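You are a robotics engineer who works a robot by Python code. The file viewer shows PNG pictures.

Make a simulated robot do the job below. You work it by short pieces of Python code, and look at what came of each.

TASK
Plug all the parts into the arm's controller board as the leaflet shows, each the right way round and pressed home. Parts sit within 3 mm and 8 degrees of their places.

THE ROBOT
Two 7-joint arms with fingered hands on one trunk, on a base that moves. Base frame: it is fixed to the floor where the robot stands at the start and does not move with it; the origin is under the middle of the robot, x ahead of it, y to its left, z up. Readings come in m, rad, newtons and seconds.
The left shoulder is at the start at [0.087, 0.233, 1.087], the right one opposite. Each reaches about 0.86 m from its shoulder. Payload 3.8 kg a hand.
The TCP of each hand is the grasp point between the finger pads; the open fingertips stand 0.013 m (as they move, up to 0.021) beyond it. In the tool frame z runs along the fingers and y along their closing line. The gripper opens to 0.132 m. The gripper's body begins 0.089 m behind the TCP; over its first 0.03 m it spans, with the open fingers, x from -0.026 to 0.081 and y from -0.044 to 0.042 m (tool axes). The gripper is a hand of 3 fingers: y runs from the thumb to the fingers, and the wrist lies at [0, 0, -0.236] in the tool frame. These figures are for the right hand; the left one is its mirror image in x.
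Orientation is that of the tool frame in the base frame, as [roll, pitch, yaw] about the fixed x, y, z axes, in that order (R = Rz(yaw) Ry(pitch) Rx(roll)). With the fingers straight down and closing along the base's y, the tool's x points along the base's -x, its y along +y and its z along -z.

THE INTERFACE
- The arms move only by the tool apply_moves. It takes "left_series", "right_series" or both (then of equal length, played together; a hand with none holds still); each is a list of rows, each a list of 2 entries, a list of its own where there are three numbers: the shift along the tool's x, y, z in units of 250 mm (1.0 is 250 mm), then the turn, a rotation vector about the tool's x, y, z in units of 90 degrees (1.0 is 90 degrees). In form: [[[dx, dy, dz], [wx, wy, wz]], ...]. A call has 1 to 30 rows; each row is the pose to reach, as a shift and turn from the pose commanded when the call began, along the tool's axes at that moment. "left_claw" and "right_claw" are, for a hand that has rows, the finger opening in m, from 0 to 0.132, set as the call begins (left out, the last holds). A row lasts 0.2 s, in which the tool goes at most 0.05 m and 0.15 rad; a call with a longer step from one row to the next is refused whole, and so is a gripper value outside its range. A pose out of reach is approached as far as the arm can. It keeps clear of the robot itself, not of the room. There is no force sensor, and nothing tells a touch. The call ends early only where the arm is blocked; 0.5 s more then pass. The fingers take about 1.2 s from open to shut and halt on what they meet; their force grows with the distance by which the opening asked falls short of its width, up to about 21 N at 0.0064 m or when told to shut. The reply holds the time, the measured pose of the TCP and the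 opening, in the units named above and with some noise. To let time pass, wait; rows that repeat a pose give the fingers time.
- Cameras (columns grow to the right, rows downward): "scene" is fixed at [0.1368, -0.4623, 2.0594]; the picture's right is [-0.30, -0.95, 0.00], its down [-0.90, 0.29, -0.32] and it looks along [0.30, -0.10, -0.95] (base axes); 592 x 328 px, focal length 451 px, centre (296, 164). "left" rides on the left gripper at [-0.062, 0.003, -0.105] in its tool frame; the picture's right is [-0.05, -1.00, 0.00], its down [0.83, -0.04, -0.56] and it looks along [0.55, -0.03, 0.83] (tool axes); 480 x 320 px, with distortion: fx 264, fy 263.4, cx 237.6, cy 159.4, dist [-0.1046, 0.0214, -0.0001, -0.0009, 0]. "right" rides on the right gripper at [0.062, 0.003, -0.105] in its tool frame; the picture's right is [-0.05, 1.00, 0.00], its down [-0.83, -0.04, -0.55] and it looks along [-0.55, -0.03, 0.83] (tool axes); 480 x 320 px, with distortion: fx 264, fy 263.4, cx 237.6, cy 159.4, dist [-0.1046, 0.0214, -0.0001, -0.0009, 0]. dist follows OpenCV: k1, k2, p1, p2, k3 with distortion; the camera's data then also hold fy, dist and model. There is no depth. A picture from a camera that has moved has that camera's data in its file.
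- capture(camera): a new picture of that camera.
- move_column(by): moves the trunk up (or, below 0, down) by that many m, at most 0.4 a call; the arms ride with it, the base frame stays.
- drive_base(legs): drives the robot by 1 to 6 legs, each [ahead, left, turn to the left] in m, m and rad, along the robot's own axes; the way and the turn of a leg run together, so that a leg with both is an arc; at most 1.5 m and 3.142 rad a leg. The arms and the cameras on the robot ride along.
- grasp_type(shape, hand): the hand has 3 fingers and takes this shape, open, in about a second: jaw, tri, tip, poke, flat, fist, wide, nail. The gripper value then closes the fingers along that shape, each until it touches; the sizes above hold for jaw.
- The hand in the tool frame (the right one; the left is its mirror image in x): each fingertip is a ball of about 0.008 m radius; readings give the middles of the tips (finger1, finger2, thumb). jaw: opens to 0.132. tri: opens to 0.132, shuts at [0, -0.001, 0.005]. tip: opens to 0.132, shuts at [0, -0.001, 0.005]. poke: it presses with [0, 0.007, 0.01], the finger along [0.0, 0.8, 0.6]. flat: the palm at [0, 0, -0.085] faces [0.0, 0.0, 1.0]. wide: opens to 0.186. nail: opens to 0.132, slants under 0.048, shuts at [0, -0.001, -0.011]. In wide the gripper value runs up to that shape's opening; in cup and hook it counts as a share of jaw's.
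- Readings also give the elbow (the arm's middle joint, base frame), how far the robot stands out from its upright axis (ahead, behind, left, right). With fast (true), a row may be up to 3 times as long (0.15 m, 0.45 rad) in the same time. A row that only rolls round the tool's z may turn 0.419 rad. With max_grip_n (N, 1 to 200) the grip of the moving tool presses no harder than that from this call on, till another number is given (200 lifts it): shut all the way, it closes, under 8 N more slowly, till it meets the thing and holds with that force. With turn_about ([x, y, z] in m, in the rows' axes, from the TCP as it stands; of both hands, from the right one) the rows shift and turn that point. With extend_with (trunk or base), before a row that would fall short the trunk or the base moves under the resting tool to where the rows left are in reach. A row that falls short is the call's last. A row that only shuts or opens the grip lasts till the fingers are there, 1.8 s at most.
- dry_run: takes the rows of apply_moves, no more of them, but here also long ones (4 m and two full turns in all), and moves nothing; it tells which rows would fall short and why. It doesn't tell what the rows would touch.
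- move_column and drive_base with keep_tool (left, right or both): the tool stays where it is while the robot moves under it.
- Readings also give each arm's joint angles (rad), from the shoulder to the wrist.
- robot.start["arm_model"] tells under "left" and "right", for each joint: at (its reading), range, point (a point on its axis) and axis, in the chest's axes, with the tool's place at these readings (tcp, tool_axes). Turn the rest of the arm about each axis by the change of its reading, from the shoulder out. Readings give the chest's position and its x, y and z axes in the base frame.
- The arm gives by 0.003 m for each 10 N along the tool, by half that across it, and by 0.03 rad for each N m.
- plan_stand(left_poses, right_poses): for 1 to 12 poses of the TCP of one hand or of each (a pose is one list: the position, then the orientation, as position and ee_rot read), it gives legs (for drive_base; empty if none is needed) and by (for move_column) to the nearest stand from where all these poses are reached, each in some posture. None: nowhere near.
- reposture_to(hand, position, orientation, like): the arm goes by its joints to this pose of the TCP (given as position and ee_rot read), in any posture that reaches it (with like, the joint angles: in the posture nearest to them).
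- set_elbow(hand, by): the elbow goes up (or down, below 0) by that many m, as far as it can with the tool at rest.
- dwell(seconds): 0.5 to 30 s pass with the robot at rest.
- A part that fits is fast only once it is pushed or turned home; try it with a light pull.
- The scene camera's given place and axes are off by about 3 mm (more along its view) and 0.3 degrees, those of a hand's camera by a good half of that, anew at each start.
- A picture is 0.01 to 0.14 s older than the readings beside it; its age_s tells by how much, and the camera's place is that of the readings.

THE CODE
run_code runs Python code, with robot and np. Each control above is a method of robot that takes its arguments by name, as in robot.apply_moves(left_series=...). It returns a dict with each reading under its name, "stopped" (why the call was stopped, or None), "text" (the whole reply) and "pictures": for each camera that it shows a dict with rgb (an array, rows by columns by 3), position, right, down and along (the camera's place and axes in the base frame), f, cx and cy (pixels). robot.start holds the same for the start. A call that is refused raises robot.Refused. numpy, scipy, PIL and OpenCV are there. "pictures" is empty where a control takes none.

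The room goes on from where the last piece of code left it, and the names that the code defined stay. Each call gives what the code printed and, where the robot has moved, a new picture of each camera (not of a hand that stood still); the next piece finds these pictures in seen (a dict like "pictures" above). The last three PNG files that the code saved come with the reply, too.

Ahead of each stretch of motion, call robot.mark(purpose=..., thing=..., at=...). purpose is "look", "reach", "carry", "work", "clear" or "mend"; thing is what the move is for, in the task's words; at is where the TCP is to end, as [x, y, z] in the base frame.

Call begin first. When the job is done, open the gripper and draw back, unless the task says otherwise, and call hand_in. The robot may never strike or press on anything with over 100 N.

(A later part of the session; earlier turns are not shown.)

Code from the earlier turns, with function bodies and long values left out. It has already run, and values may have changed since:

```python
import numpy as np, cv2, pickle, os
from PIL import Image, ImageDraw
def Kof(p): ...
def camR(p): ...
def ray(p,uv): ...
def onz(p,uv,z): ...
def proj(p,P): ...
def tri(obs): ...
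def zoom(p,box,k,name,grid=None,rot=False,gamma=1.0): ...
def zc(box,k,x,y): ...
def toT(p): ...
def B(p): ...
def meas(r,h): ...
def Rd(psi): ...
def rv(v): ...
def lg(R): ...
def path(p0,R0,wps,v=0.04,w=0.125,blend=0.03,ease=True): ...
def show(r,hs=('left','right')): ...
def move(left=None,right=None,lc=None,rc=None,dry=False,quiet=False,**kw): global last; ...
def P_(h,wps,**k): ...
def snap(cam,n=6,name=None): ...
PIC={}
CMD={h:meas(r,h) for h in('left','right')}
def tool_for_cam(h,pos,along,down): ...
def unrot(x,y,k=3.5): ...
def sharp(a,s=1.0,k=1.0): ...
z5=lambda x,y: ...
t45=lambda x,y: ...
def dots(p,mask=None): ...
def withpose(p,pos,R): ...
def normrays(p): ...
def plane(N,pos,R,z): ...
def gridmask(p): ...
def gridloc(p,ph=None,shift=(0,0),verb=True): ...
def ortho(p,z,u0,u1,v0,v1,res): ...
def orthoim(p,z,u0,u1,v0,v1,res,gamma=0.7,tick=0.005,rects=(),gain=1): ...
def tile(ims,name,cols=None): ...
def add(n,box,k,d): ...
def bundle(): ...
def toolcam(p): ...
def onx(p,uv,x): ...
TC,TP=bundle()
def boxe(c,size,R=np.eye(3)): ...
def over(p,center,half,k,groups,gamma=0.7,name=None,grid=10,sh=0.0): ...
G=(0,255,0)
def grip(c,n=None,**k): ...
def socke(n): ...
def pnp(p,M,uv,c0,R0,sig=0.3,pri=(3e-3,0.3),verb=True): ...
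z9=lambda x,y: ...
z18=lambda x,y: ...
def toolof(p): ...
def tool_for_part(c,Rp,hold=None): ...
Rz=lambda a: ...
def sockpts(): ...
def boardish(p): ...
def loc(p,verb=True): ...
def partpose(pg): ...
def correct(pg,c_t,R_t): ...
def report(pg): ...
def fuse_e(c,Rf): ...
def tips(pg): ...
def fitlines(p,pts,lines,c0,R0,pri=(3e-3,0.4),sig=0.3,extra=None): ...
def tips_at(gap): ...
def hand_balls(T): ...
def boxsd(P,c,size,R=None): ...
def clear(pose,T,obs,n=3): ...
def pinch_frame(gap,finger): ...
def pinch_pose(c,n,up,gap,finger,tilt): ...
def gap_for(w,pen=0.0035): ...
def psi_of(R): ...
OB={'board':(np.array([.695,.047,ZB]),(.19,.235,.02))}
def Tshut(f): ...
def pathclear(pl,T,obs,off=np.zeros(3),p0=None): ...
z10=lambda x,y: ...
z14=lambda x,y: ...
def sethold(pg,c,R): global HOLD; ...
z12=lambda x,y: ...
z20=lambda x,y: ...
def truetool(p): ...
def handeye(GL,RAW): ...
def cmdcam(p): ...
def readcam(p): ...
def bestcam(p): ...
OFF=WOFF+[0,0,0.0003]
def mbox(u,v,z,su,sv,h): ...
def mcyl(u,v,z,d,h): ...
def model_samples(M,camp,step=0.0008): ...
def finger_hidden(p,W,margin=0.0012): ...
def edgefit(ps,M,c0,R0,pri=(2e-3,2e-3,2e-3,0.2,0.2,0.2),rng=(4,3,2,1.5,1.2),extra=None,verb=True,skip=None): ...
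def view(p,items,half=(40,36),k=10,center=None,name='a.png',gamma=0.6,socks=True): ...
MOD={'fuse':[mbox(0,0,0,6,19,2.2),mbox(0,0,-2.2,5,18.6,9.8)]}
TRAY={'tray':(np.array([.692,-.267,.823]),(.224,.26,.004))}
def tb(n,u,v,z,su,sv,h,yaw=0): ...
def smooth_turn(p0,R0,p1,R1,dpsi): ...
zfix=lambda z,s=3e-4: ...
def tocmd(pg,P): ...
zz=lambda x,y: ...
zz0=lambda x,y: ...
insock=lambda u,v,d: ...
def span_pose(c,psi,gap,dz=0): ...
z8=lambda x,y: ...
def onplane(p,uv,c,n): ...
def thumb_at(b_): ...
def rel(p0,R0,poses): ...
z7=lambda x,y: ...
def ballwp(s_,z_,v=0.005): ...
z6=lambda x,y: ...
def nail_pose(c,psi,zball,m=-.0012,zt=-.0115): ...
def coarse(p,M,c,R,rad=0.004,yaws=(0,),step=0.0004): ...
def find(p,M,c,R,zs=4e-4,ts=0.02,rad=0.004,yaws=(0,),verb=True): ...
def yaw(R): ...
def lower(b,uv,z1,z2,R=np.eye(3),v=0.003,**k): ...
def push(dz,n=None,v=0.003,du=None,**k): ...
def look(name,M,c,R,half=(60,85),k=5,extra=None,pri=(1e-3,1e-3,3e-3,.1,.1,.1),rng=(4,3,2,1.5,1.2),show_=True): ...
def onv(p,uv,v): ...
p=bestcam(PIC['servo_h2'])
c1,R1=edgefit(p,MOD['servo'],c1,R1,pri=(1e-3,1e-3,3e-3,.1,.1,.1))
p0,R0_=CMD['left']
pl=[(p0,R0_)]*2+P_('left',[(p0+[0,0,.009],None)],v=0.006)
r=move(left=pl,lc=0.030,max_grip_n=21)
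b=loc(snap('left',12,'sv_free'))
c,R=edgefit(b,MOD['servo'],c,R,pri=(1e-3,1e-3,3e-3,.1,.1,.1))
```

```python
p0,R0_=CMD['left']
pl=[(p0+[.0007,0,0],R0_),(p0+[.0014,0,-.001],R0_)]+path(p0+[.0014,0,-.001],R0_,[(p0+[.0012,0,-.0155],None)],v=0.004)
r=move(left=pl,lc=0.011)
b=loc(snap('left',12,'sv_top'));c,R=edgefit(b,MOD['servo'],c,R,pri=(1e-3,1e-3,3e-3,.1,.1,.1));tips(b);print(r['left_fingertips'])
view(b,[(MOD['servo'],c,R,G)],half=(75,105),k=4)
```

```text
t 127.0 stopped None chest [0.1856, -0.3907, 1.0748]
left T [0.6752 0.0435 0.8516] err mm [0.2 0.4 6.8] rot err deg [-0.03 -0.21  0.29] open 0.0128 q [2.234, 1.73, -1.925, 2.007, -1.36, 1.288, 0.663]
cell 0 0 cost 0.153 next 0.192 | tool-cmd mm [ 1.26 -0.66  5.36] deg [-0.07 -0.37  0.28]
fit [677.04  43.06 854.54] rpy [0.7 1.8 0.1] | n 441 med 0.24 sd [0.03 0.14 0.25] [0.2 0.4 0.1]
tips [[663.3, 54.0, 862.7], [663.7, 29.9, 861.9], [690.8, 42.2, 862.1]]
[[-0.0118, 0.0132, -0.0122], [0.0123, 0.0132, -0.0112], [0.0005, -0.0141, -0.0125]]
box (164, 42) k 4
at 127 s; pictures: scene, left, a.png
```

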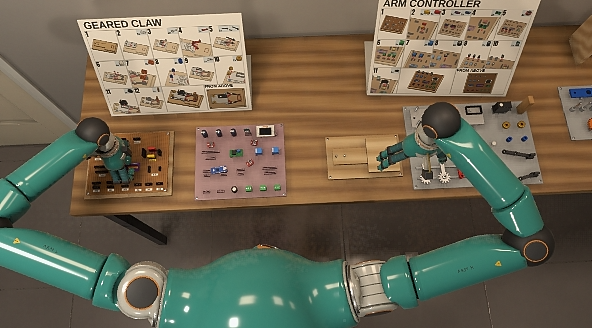

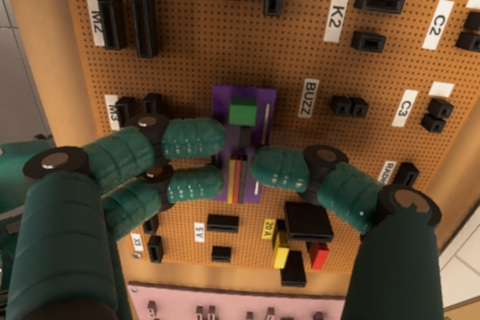

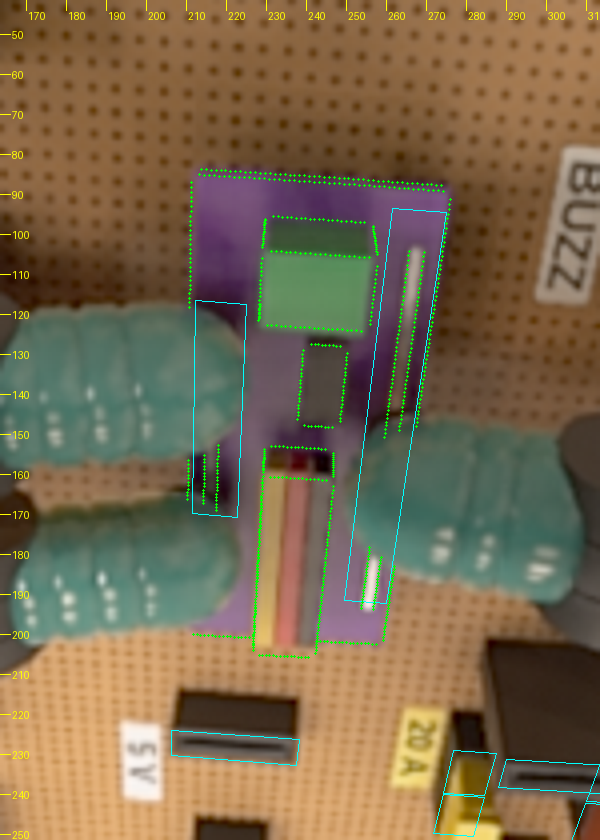

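```python
OB['servo']=(np.array([.6772,.0431,.8541]),np.array([.025,.060,.012]))
OB['servoT']=(np.array([.6772,.0656,.8627]),np.array([.0105,.0075,.009]))
OB['servoH']=(np.array([.6770,.0293,.8601]),np.array([.0076,.0265,.006]))
print({k:np.round(v['position']*1e3) for k,v in TC.items()})
p=TC['T1'];Image.fromarray(np.clip(sharp(p['rgb'],1,.4),0,255).astype(np.uint8)).resize((1440,960),Image.BICUBIC).save('a.png')
p=bestcam(PIC['servo_h']);Image.fromarray(np.clip(sharp(p['rgb'],1,.4),0,255).astype(np.uint8)).resize((1440,960),Image.BICUBIC).save('b.png');print(p['position'])
p=bestcam(PIC['red_h2']);Image.fromarray(np.clip(sharp(p['rgb'],1,.4),0,255).astype(np.uint8)).resize((1440,960),Image.BICUBIC).save('c.png');print(p['position'])
print(TRAY)
```

```text
{'T1': array([ 689., -222., 1040.]), 'L1': array([ 742., -368., 1145.]), 'B1': array([ 689.,  -20., 1040.]), 'R0': array([ 362., -288., 1163.]), 'red_h': array([ 599., -110.,  974.])}
[ 0.5835 -0.3711  0.968 ]
[ 0.5681 -0.1058  0.9567]
{'tray': (array([ 0.692, -0.267,  0.823]), (0.224, 0.26, 0.004)), 'hred': (array([ 0.6019, -0.1724,  0.8313]), array([0.0063, 0.0195, 0.0083]), array([[1., 0., 0.],
       [0., 1., 0.],
       [0., 0., 1.]])), 'hyel': (array([ 0.6019, -0.2123,  0.8313]), array([0.0063, 0.0195, 0.0083]), array([[1., 0., 0.],
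       [0., 1., 0.],
       [0., 0., 1.]])), 'buzz': (array([ 0.6021, -0.2523,  0.8438]), array([0.016, 0.016, 0.02 ]), array([[1., 0., 0.],
       [0., 1., 0.],
       [0., 0., 1.]])), 'X1': (array([ 0.6017, -0.2923,  0.8453]), array([0.0135, 0.0155, 0.014 ]), array([[1., 0., 0.],
       [0., 1., 0.],
       [0., 0., 1.]])), 'hX1': (array([ 0.6017, -0.2923,  0.8313]), array([0.0065, 0.0185, 0.0083]), array([[1., 0., 0.],
       [0., 1., 0.],
       [0., 0., 1.]])), 'X2': (array([ 0.6017, -0.3323,  0.8453]), array([0.0135, 0.0155, 0.014 ]), array([[1., 0., 0.],
       [0., 1., 0.],
       [0., 0., 1.]])), 'hX2': (array([ 0.6017, -0.3323,  0.8313]), array([0.0065, 0.0185, 0.0083]), array([[1., 0., 0.],
       [0., 1., 0.],
       [0., 0., 1.]])), 'X3': (array([ 0.6017, -0.3723,  0.8453]), array([0.0135, 0.0155, 0.014 ]), array([[1., 0., 0.],
       [0., 1., 0.],
       [0., 0., 1.]])), 'hX3': (array([ 0.6017, -0.3723,  0.8313]), array([0.0065, 0.0185, 0.0083]), array([[1., 0., 0.],
       [0., 1., 0.],
       [0., 0., 1.]])), 'C1': (array([ 0.7722, -0.1673,  0.8567]), array([0.015, 0.015, 0.033]), array([[1., 0., 0.],
       [0., 1., 0.],
       [0., 0., 1.]])), 'C2': (array([ 0.7722, -0.2093,  0.8567]), array([0.015, 0.015, 0.033]), array([[1., 0., 0.],
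       [0., 1., 0.],
       [0., 0., 1.]])), 'C3': (array([ 0.7722, -0.2513,  0.8567]), array([0.015, 0.015, 0.033]), array([[1., 0., 0.],
       [0., 1., 0.],
       [0., 0., 1.]])), 'hd1f': (array([ 0.6631, -0.1721,  0.8313]), (0.0055, 0.0225, 0.0083)), 'hd1n': (array([ 0.6511, -0.1723,  0.8313]), (0.0055, 0.0175, 0.0083)), 'hd2n': (array([ 0.6511, -0.2202,  0.8313]), (0.0055, 0.0175, 0.0083)), 'hd3f': (array([ 0.6636, -0.2681,  0.8313]), (0.0055, 0.0225, 0.0083)), 'hd3n': (array([ 0.6511, -0.2679,  0.8313]), (0.0055, 0.0175, 0.0083)), 'hnf': (array([ 0.6648, -0.3518,  0.8313]), (0.0055, 0.042, 0.0083)), 'hpl': (array([ 0.7218, -0.1821,  0.8313]), (0.0055, 0.0525, 0.0083)), 'hps': (array([ 0.7014, -0.1823,  0.8313]), (0.0055, 0.0285, 0.0083)), 'hd2f': (array([ 0.6635, -0.2202,  0.8313]), array([0.0055, 0.0225, 0.0083]), array([[1., 0., 0.],
       [0., 1., 0.],
       [0., 0., 1.]])), 'hnn': (array([ 0.6495, -0.3519,  0.8313]), array([0.0055, 0.034 , 0.0083]), array([[1., 0., 0.],
       [0., 1., 0.],
       [0., 0., 1.]])), 'dB': (array([ 0.6505, -0.301 ,  0.843 ]), array([0.016, 0.021, 0.02 ]), array([[ 0.848 , -0.5299,  0.    ],
       [ 0.5299,  0.848 ,  0.    ],
       [ 0.    ,  0.    ,  1.    ]])), 'dA': (array([ 0.7415, -0.184 ,  0.843 ]), array([0.016, 0.021, 0.02 ]), array([[ 0.9986, -0.0523,  0.    ],
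       [ 0.0523,  0.9986,  0.    ],
       [ 0.    ,  0.    ,  1.    ]])), 'dC': (array([ 0.742 , -0.3115,  0.843 ]), array([0.016, 0.021, 0.02 ]), array([[ 0.9986,  0.0523,  0.    ],
       [-0.0523,  0.9986, -0.    ],
       [-0.    ,  0.    ,  1.    ]])), 'cpu': (array([ 0.6636, -0.2074,  0.8342]), array([0.018, 0.044, 0.011]), array([[ 0.9903, -0.1392,  0.    ],
       [ 0.1392,  0.9903,  0.    ],
       [ 0.    ,  0.    ,  1.    ]])), 'servo': (array([ 0.6453, -0.3669,  0.834 ]), array([0.025, 0.06 , 0.004]), array([[1., 0., 0.],
       [0., 1., 0.],
       [0., 0., 1.]])), '5V': (array([ 0.712 , -0.2572,  0.8347]), array([0.022, 0.038, 0.011]), array([[1., 0., 0.],
       [0., 1., 0.],
       [0., 0., 1.]])), 'K1': (array([ 0.712 , -0.3225,  0.847 ]), array([0.0155, 0.019 , 0.024 ]), array([[1., 0., 0.],
       [0., 1., 0.],
       [0., 0., 1.]])), 'K2': (array([ 0.712 , -0.3705,  0.847 ]), array([0.0155, 0.019 , 0.024 ]), array([[1., 0., 0.],
       [0., 1., 0.],
       [0., 0., 1.]])), 'radio': (array([ 0.772, -0.293,  0.861]), array([0.005, 0.016, 0.038]), array([[1., 0., 0.],
       [0., 1., 0.],
       [0., 0., 1.]])), 'oled': (array([ 0.772, -0.345,  0.845]), array([0.033, 0.052, 0.022]), array([[1., 0., 0.],
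       [0., 1., 0.],
       [0., 0., 1.]]))}
at 127 s; pictures: a.png, b.png, c.png
```

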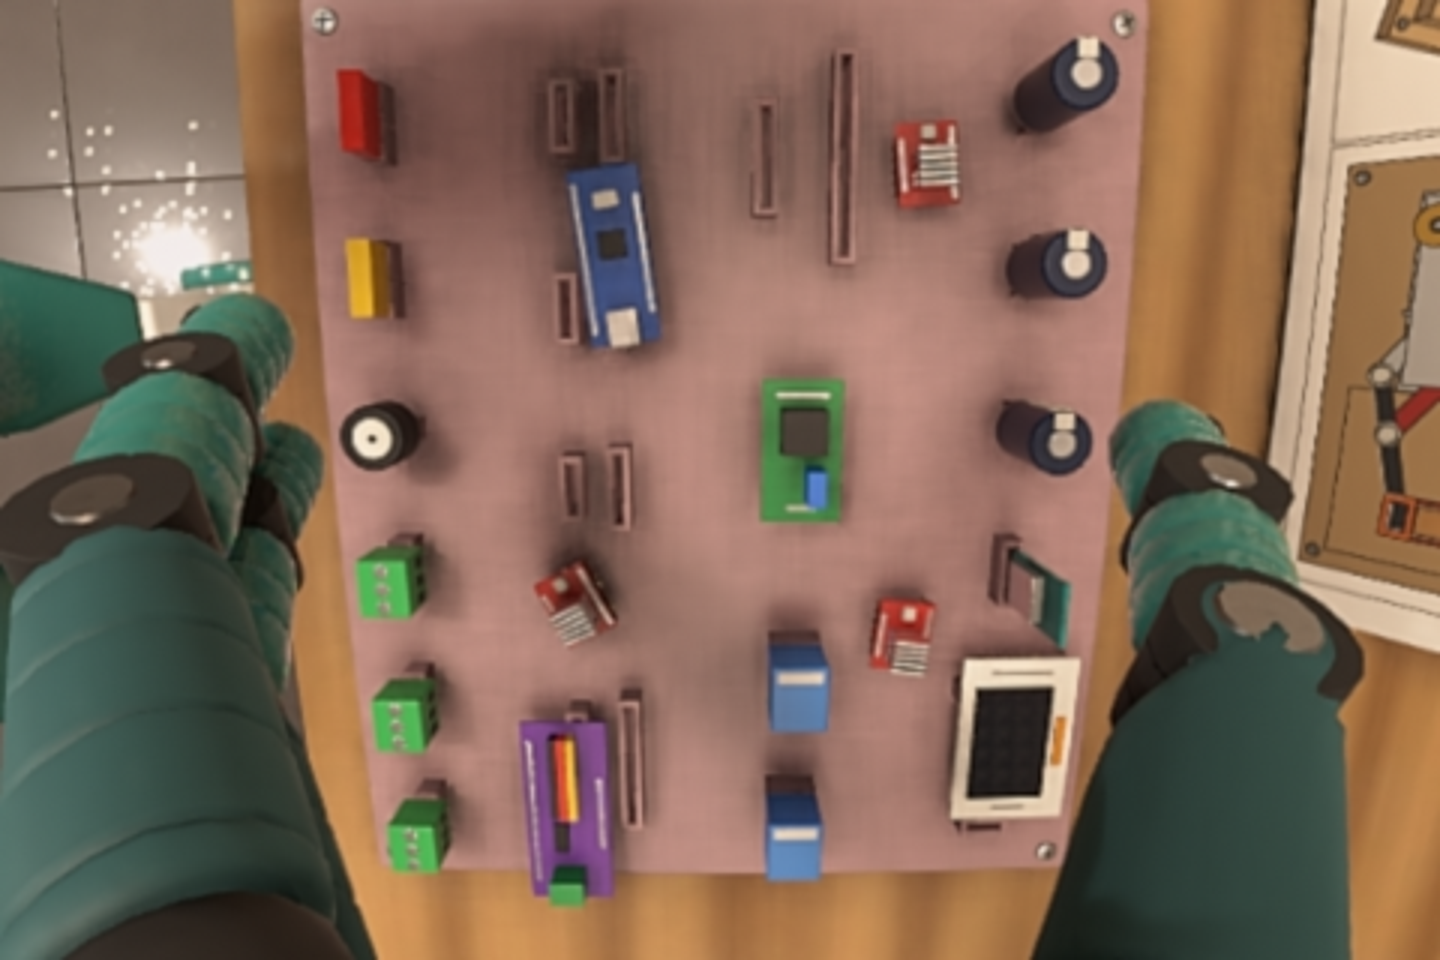

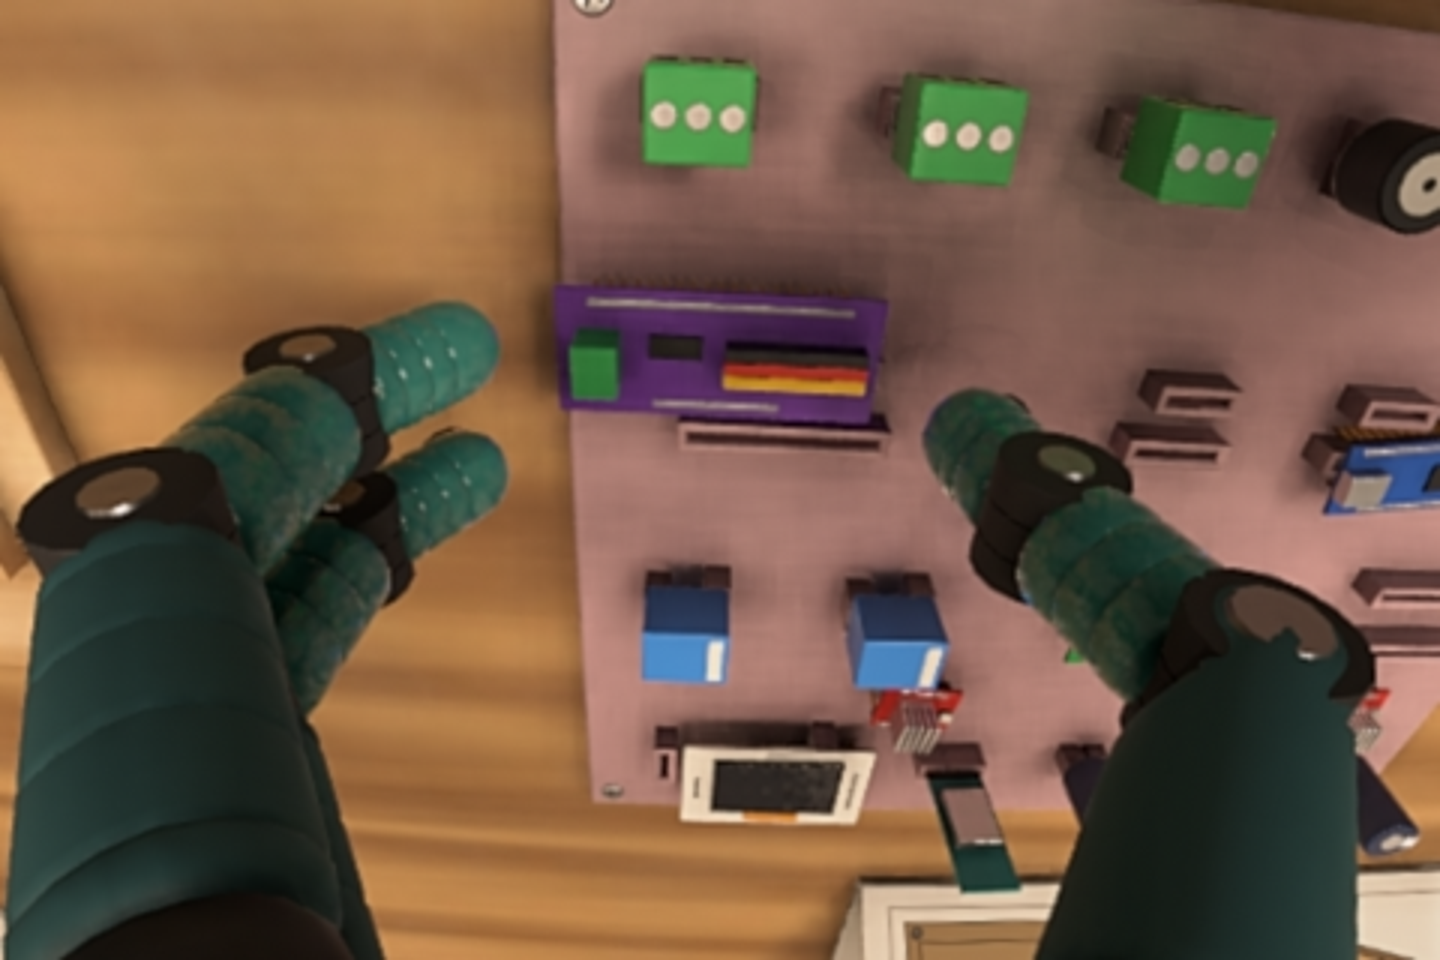

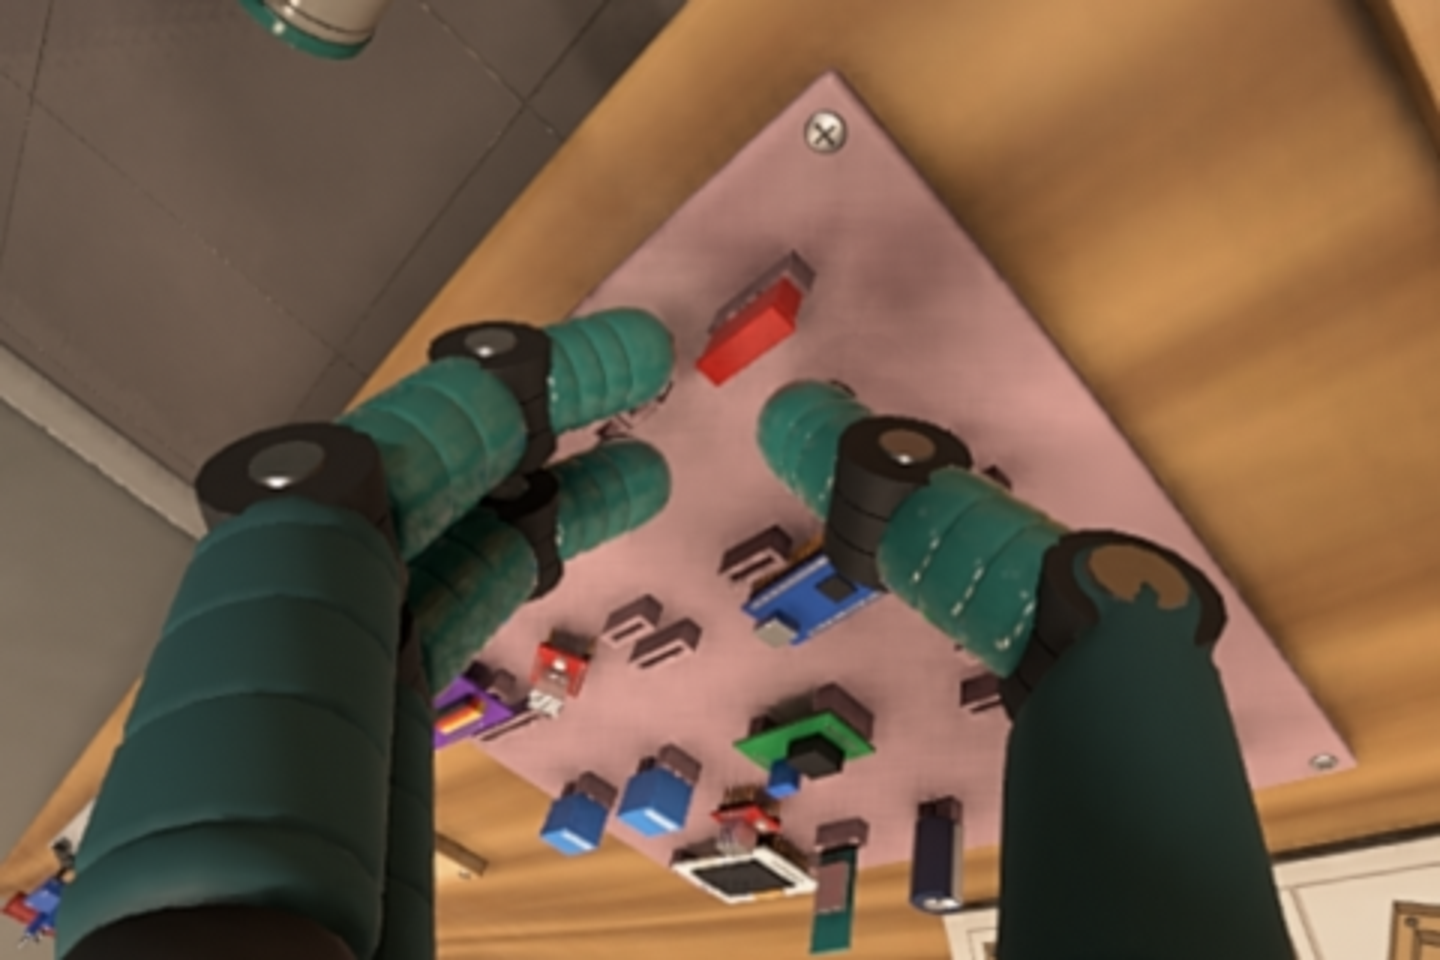

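```python
p0,R0_=CMD['left']
hv=nail_pose([.6636,-.2074],188,.856)
robot.mark(purpose='reach',thing='blue nano board',at=B(hv[0]))
pl=P_('left',[(p0+[0,-.002,.034],None,0.02),(np.array([.668,-.06,.888]),Rd(183)),(np.array([.664,-.19,.868]),Rd(188)),(hv[0],hv[1],0.025)],v=0.045)
r=move(left=pl,lc=0.029,max_grip_n=7)
p=bestcam(snap('left',12,'cpu_h'))
c,R=find(p,MOD['cpu'],np.array([.6636,-.2074,.8342]),Rz(188),yaws=(-2,0,2),zs=1e-3)
view(p,[(MOD['cpu'],c,R,G)],half=(60,70),k=6,socks=False);tips(p)
```

```text
t 129.6 stopped None chest [0.1875, -0.3908, 1.0717]
left T [ 0.664  -0.2071  0.8454] err mm [1.6 0.4 0.9] rot err deg [0.27 0.13 0.15] open 0.0311 q [2.358, 1.093, -1.873, 2.126, -1.358, 1.136, 1.546]
fit [ 664.9  -207.93  832.88] rpy [   1.1    0.9 -173.4] | n 276 med 0.40 sd [0.08 0.24 0.48] [0.6 0.9 0.2]
box (178, 62) k 6
tips [[640.3, -200.2, 854.2], [643.1, -223.6, 854.8], [688.4, -205.0, 855.1]]
at 130 s; pictures: scene, left, a.png
```

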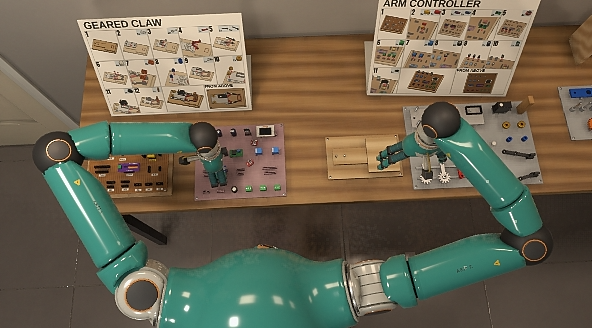

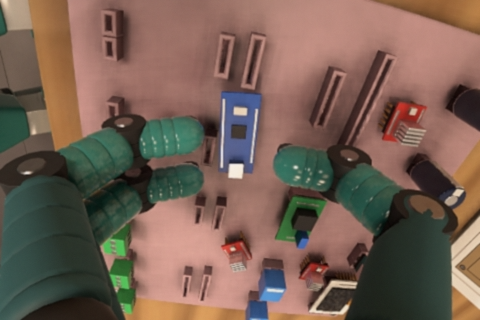

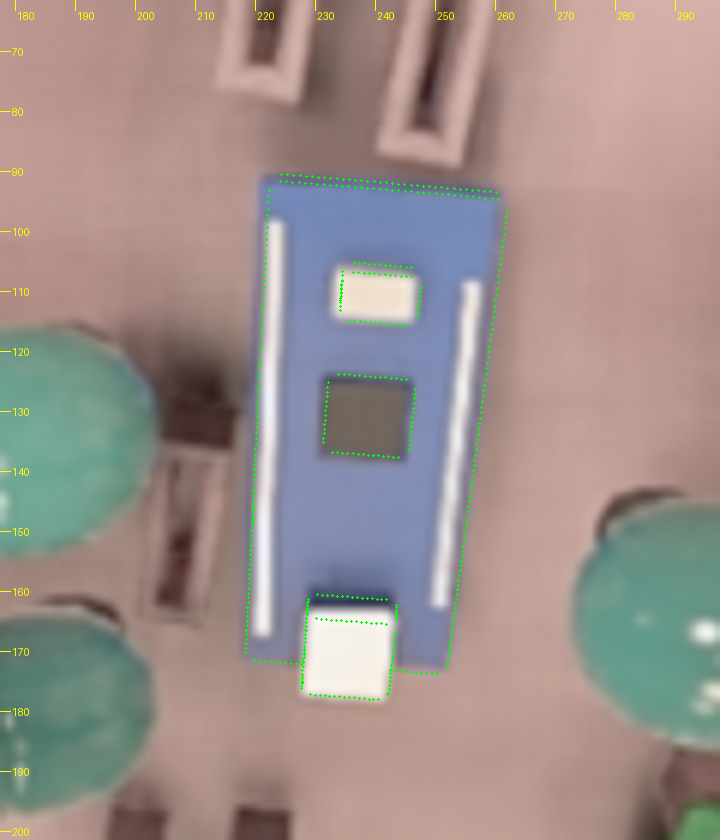

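```python
p=bestcam(PIC['cpu_h'])
# rails as reference
Mr=[mbox(663.1,-172.1,831.3,5.5,22.5,8.3),mbox(651.1,-172.3,831.3,5.5,17.5,8.3),mbox(721.8,-182.1,831.3,5.5,52.5,8.3),mbox(701.4,-182.3,831.3,5.5,28.5,8.3),mbox(663.6,-268.1,831.3,5.5,22.5,8.3),mbox(651.1,-267.9,831.3,5.5,17.5,8.3),mbox(601.9,-172.4,831.3,6.3,19.5,8.3)]
c0=np.array([.664,-.207,.831]);Mr=[(k,c_-c0,s) for k,c_,s in Mr]
for nm,q in(('now',p),('T1',TC['T1'])):
    cc,RR=edgefit(q,Mr,c0,np.eye(3),pri=(2e-3,2e-3,2e-3,.004,.004,.004));print(nm,np.round((cc-c0)*1e3,2))
    if nm=='now':view(q,[(Mr,cc,RR,G)],half=(170,130),k=3.5,socks=False,name='b.png',center=np.array([.668,-.195,.831]))
im1=orthoim(p,.834,.648,.682,-.236,-.180,0.00006,tick=.002)
im2=orthoim(TC['T1'],.834,.648,.682,-.236,-.180,0.00006,tick=.002)
o=Image.new('RGB',(im1.width,im1.height*2));o.paste(im1,(0,0));o.paste(im2,(0,im1.height));o.save('a.png')
```

```text
fit [ 664.64 -206.72  831.38] rpy [-0.   0.1 -0.3] | n 837 med 0.43 sd [0.04 0.04 0.08] [0.1 0.1 0. ]
now [0.64 0.28 0.38]
box (80, -17) k 3.5
fit [ 663.83 -206.9   830.9 ] rpy [ 0.1  0.  -0. ] | n 911 med 0.39 sd [0.05 0.09 0.23] [0.2 0.2 0.1]
T1 [-0.17  0.1  -0.1 ]
at 130 s; pictures: b.png, a.png
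```

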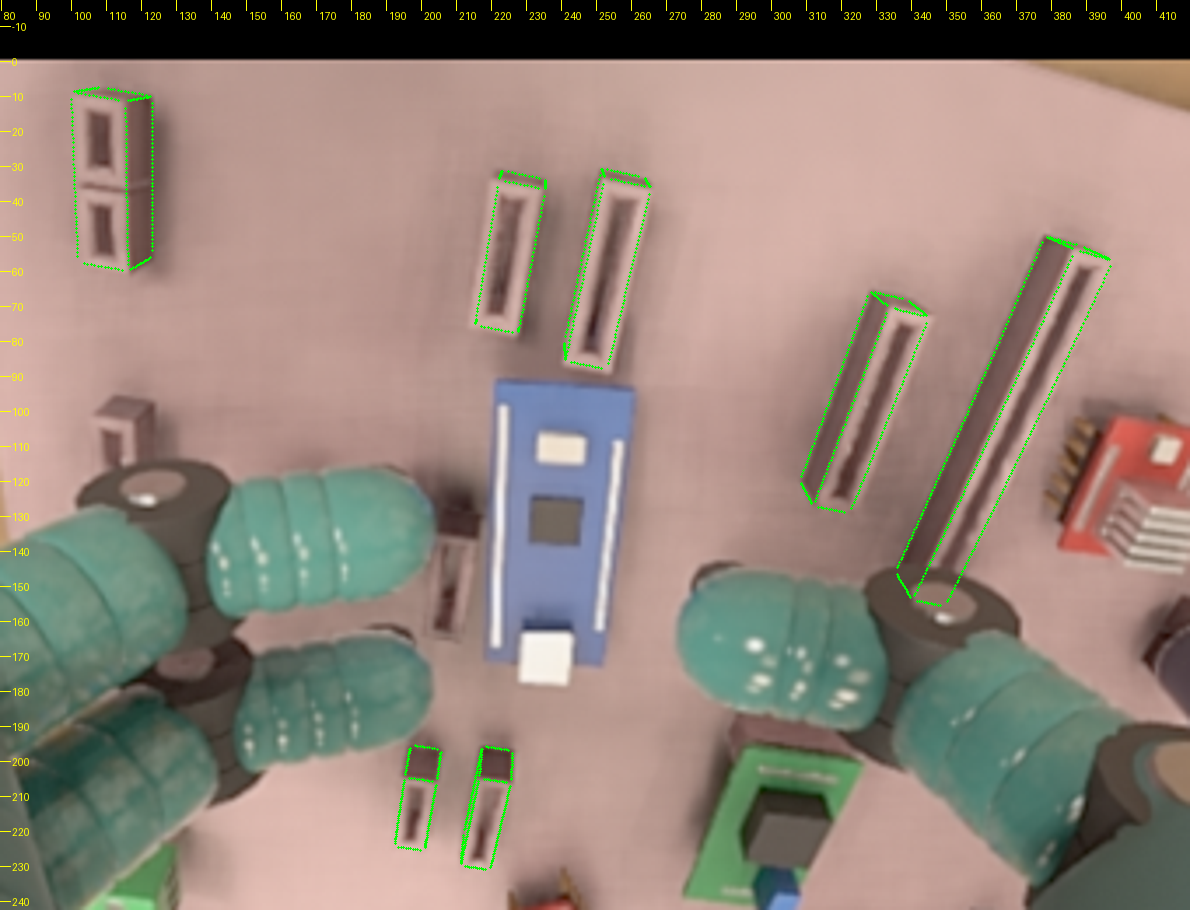

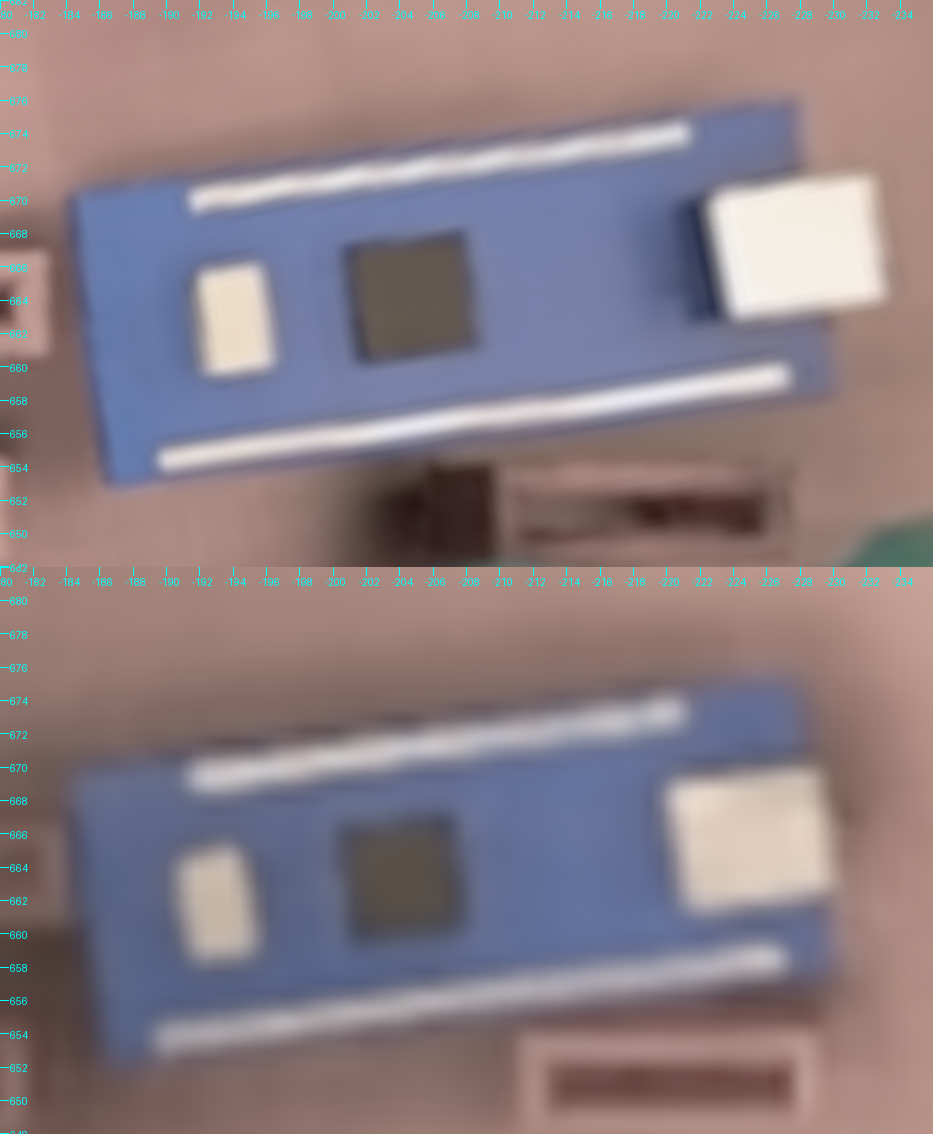

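```python
MOD['cpu']=[mbox(0,0,0,18,43.2,1.6),mbox(0,17.9,3.8,7.6,9,3.8),mbox(0,-3.5,1,7,7,1),mbox(0,-14.2,2,6.2,4,2),mbox(7.62,0,.3,1.5,38.1,.3),mbox(-7.62,0,.3,1.5,30.4,.3)]
c,R=edgefit(p,MOD['cpu'],np.array([.6644,-.2074,.834]),Rz(187.5),rng=(1.5,1.2,1.2),pri=(1e-3,1e-3,1e-3,.05,.05,.05))
view(p,[(MOD['cpu'],c,R,G)],half=(50,60),k=7,socks=False);T=tips(p);print(p['read']['left_fingertips'])
mid=(T[:2].mean(0)+T[2])/2
p0,R0_=CMD['left'];d=np.array([c[0],c[1],c[2]+.0068])-mid;print(d*1e3)
```

```text
fit [ 664.36 -207.03  834.74] rpy [  -0.    -0.2 -172.5] | n 485 med 0.32 sd [0.05 0.2  0.37] [0.5 1.  0.1]
box (187, 72) k 7
tips [[640.3, -200.2, 854.2], [643.1, -223.6, 854.8], [688.4, -205.0, 855.1]]
[[-0.0118, 0.0227, -0.0109], [0.0117, 0.0233, -0.0115], [-0.0002, -0.0242, -0.0118]]
[ -0.693    1.4446 -13.245 ]
at 130 s; pictures: a.png
```

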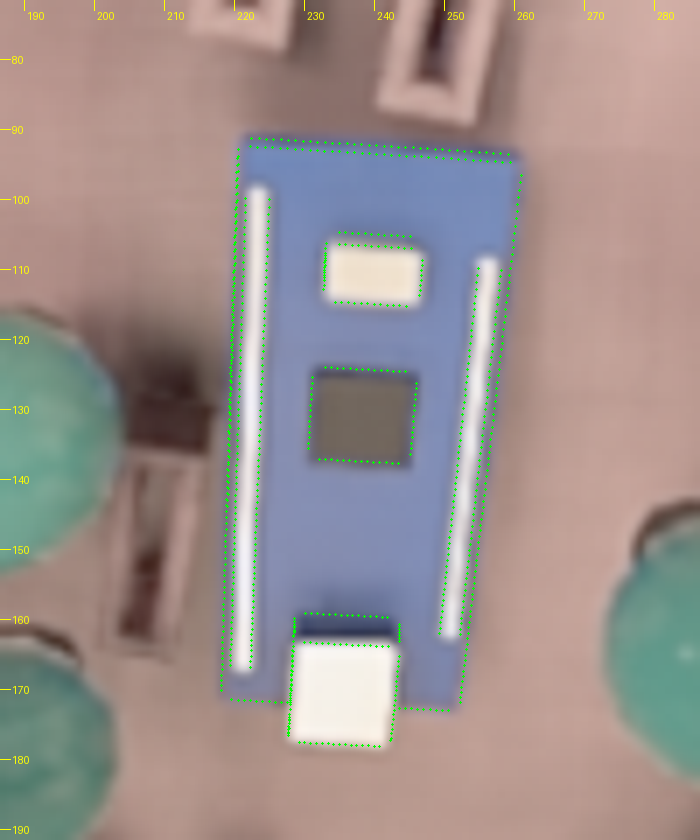

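```python
cN,RN=c,R
tg=(p0+[-.0006,.0012,-.0136],Rd(187.5))
robot.mark(purpose='reach',thing='blue nano board',at=B(tg[0]))
r=move(left=P_('left',[tg],v=0.006))
r=grip(0.0,7)
p=bestcam(snap('left',12,'cpu_g'))
c,R=edgefit(p,MOD['cpu'],cN,RN,pri=(1e-3,1e-3,1e-3,.05,.05,.05));tips(p)
view(p,[(MOD['cpu'],c,R,G)],half=(70,70),k=6,socks=False)
```

```text
t 130.6 stopped None chest [0.1875, -0.3907, 1.0717]
left T [ 0.6616 -0.206   0.831 ] err mm [-0.2  0.3  0.1] rot err deg [0.22 0.06 0.08] open 0.0313 q [2.328, 1.084, -1.885, 2.129, -1.395, 1.114, 1.552]
t 132.3 stopped None chest [0.1875, -0.3907, 1.0717]
left T [ 0.6618 -0.206   0.8314] err mm [-0.   0.4  0.5] rot err deg [0.17 0.06 0.08] open 0.0169 q [2.33, 1.084, -1.885, 2.129, -1.395, 1.115, 1.552]
tips [[-0.0124, 0.0115, -0.012], [0.012, 0.0195, -0.0125], [-0.0005, -0.0176, -0.0122]]
fit [ 664.18 -207.32  834.94] rpy [   0.1    0.2 -179.6] | n 407 med 0.35 sd [0.06 0.22 0.36] [0.4 0.8 0.1]
tips [[649.4, -196.5, 841.8], [644.7, -221.7, 842.3], [679.8, -204.4, 842.0]]
box (170, 80) k 6
at 132 s; pictures: scene, left, a.png
```

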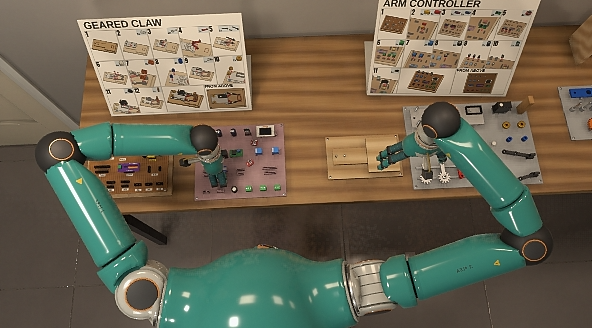

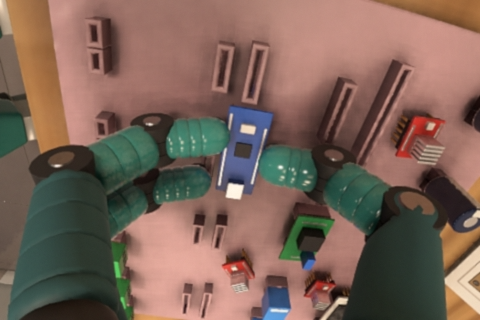

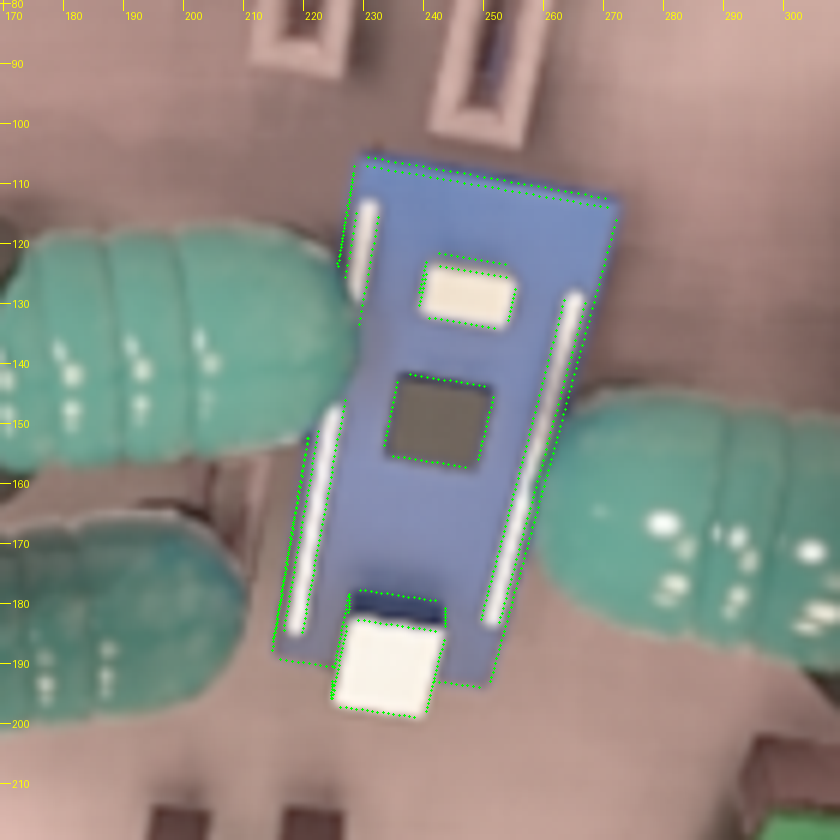

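```python
p0,R0_=CMD['left']
robot.mark(purpose='carry',thing='blue nano board',at=B([.67735,.1199,.856]))
pl=[(p0+[0,0,.001],R0_),(p0+[0,0,.002],R0_),(p0+[0,0,.003],R0_),(p0+[0,0,.0035],R0_),(p0+[0,0,.004],R0_)]
r=move(left=pl);print(r['left_fingertips'])
p=bestcam(snap('left',12,'cpu_g2'))
c,R=find(p,MOD['cpu'],c+[0,0,.004],Rz(184),yaws=(-4,-2,0,2,4),zs=2e-3,ts=.1);tips(p)
view(p,[(MOD['cpu'],c,R,G)],half=(70,70),k=6,socks=False)
```

```text
t 133.7 stopped None chest [0.1875, -0.3907, 1.0717]
left T [ 0.6632 -0.2056  0.8357] err mm [1.3 0.8 0.8] rot err deg [0.17 0.06 0.08] open 0.0158 q [2.337, 1.089, -1.88, 2.131, -1.384, 1.122, 1.548]
[[-0.0119, 0.012, -0.01], [0.0118, 0.0182, -0.0122], [-0.0005, -0.0176, -0.0122]]
fit [ 665.14 -207.29  838.93] rpy [   0.4    1.9 -179.6] | n 429 med 0.35 sd [0.06 0.22 0.37] [0.4 0.9 0.1]
tips [[650.2, -197.1, 843.8], [647.1, -221.4, 845.9], [681.0, -204.5, 845.9]]
box (170, 80) k 6
at 134 s; pictures: scene, left, a.png
```

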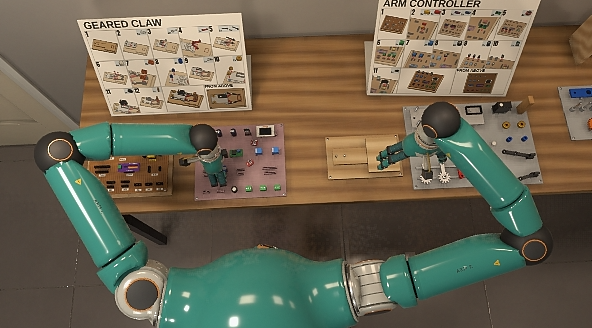

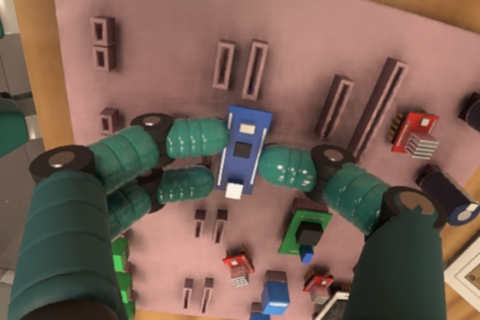

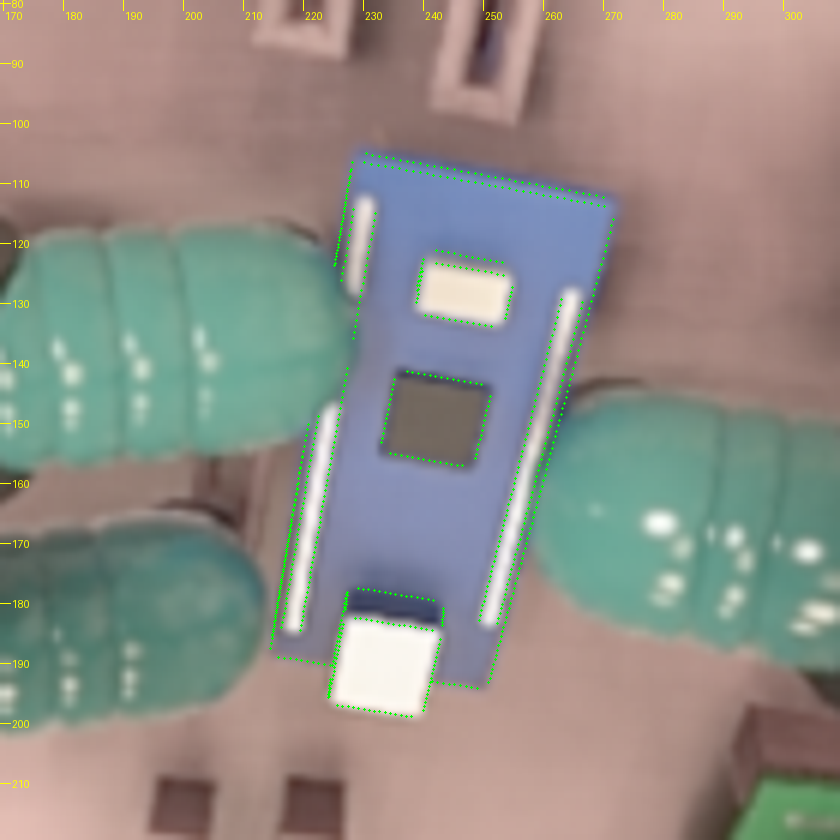

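```python
r=move(left=[CMD['left']]*3,lc=0.0,max_grip_n=11);print(r['left_fingertips'])
p=bestcam(snap('left',12,'cpu_g3'))
c,R=find(p,MOD['cpu'],c,Rz(182),yaws=(-4,-2,0,2,4,6),zs=2e-3,ts=.1);tips(p)
view(p,[(MOD['cpu'],c,R,G)],half=(70,70),k=6,socks=False)
```

```text
t 134.5 stopped None chest [0.1875, -0.3907, 1.0717]
left T [ 0.6632 -0.2056  0.8357] err mm [1.3 0.8 0.8] rot err deg [0.17 0.06 0.08] open 0.0126 q [2.337, 1.089, -1.88, 2.131, -1.384, 1.122, 1.548]
[[-0.0119, 0.012, -0.01], [0.0114, 0.0164, -0.0137], [-0.0003, -0.0159, -0.0119]]
fit [ 664.7  -207.28  838.32] rpy [   1.1    1.2 -179.4] | n 382 med 0.33 sd [0.06 0.23 0.39] [0.5 0.9 0.2]
tips [[650.2, -197.1, 843.8], [648.9, -220.8, 847.4], [679.3, -204.9, 845.6]]
box (169, 79) k 6
at 135 s; pictures: scene, a.png
```

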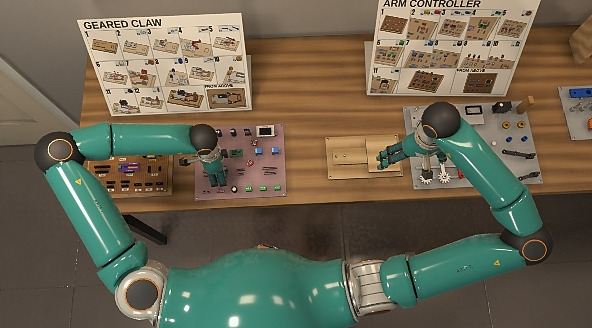

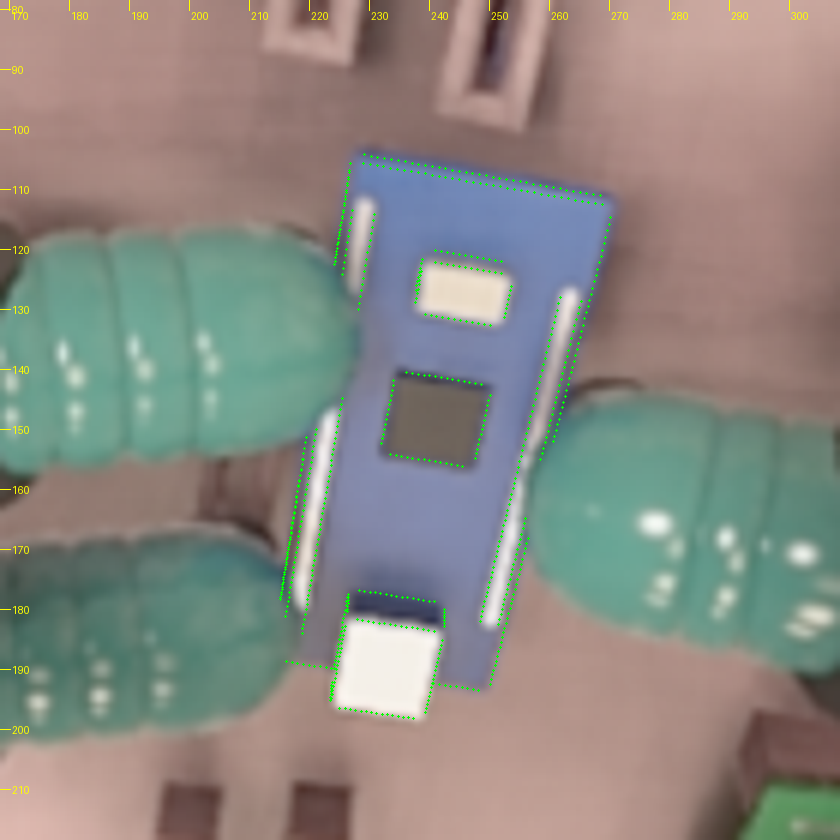

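```python
sethold(p,c,R);p0,R0_=CMD['left']
r=move(left=P_('left',[(p0+[0,0,.010],None)],v=0.004));print(r['left_fingertips'])
p=bestcam(snap('left',12,'cpu_g4'));c,R=report(p)
c,R=edgefit(p,MOD['cpu'],c,R,pri=(1e-3,1e-3,1e-3,.1,.1,.1));tips(p)
view(p,[(MOD['cpu'],c,R,G)],half=(70,70),k=6,socks=False)
```

```text
t 135.6 stopped None chest [0.1875, -0.3907, 1.0717]
left T [ 0.6627 -0.2056  0.8455] err mm [0.8 0.7 0.6] rot err deg [0.17 0.06 0.08] open 0.0122 q [2.351, 1.1, -1.866, 2.131, -1.361, 1.141, 1.538]
[[-0.0119, 0.012, -0.01], [0.0129, 0.0151, -0.0118], [-0.0004, -0.0164, -0.0113]]
part [ 664.   -207.06  848.2 ] [   1.1    1.1 -179.3]
fit [ 664.23 -206.51  848.44] rpy [   0.1   -0.4 -179.1] | n 378 med 0.27 sd [0.05 0.19 0.33] [0.4 0.8 0.2]
tips [[649.5, -196.9, 853.7], [649.7, -221.9, 855.4], [679.1, -204.5, 854.9]]
box (170, 78) k 6
at 136 s; pictures: scene, left, a.png
```

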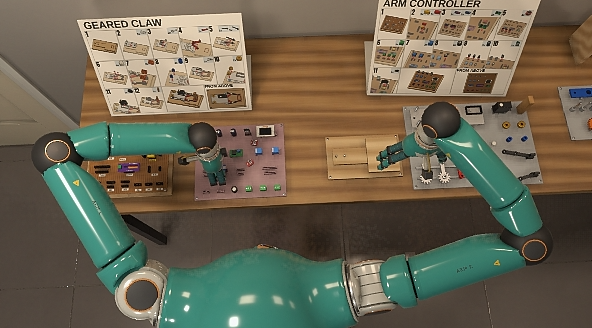

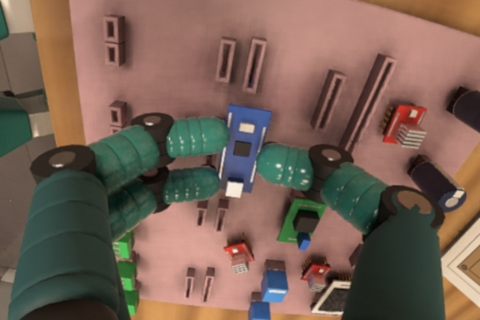

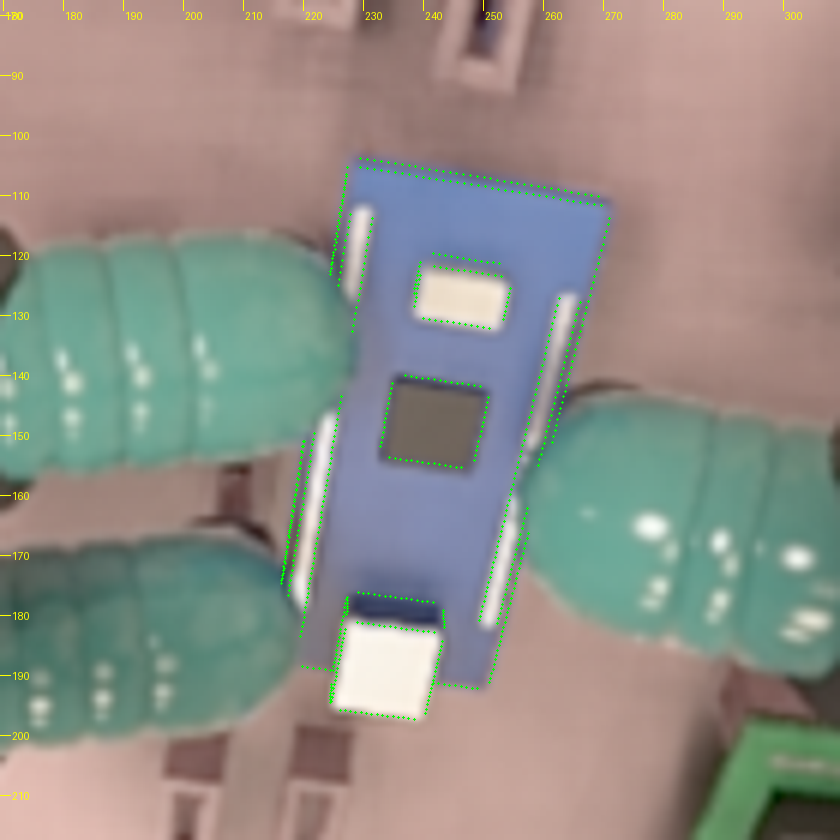

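```python
sethold(p,c,R);p0,R0_=CMD['left']
pt,Rt=tool_for_part([.67735,.1199,.8685],np.eye(3));pt=pt-OFF;print(pt,psi_of(Rt),np.degrees(lg(Rd(psi_of(Rt)).T@Rt)))
dps=psi_of(Rt)-187.5;rest=lg((Rz(dps)@R0_).T@Rt)
Rs=lambda s:Rz(dps*s)@R0_@rv(rest*s)
wps=[(p0+[0,.003,.028],Rs(.06)),(np.array([.664,-.13,.892]),Rs(.3)),(np.array([.669,-.03,.895]),Rs(.55)),(np.array([.674,.07,.893]),Rs(.8)),(pt+[0,0,.014],Rs(1)),(pt,Rs(1),0.012)]
pl=P_('left',wps,v=0.04,w=0.138)
move(left=pl,dry=True)
```

```text
[0.6779 0.1217 0.8649] 6.7 [ 0.3862 -0.2094 -0.0175]
26 rows; every row is in reach
left fingertips at the last pose, as now bent (base frame): [[0.696, -0.074, 0.876], [0.703, -0.05, 0.878], [0.67, -0.058, 0.877]]
at 136 s; pictures: scene
```

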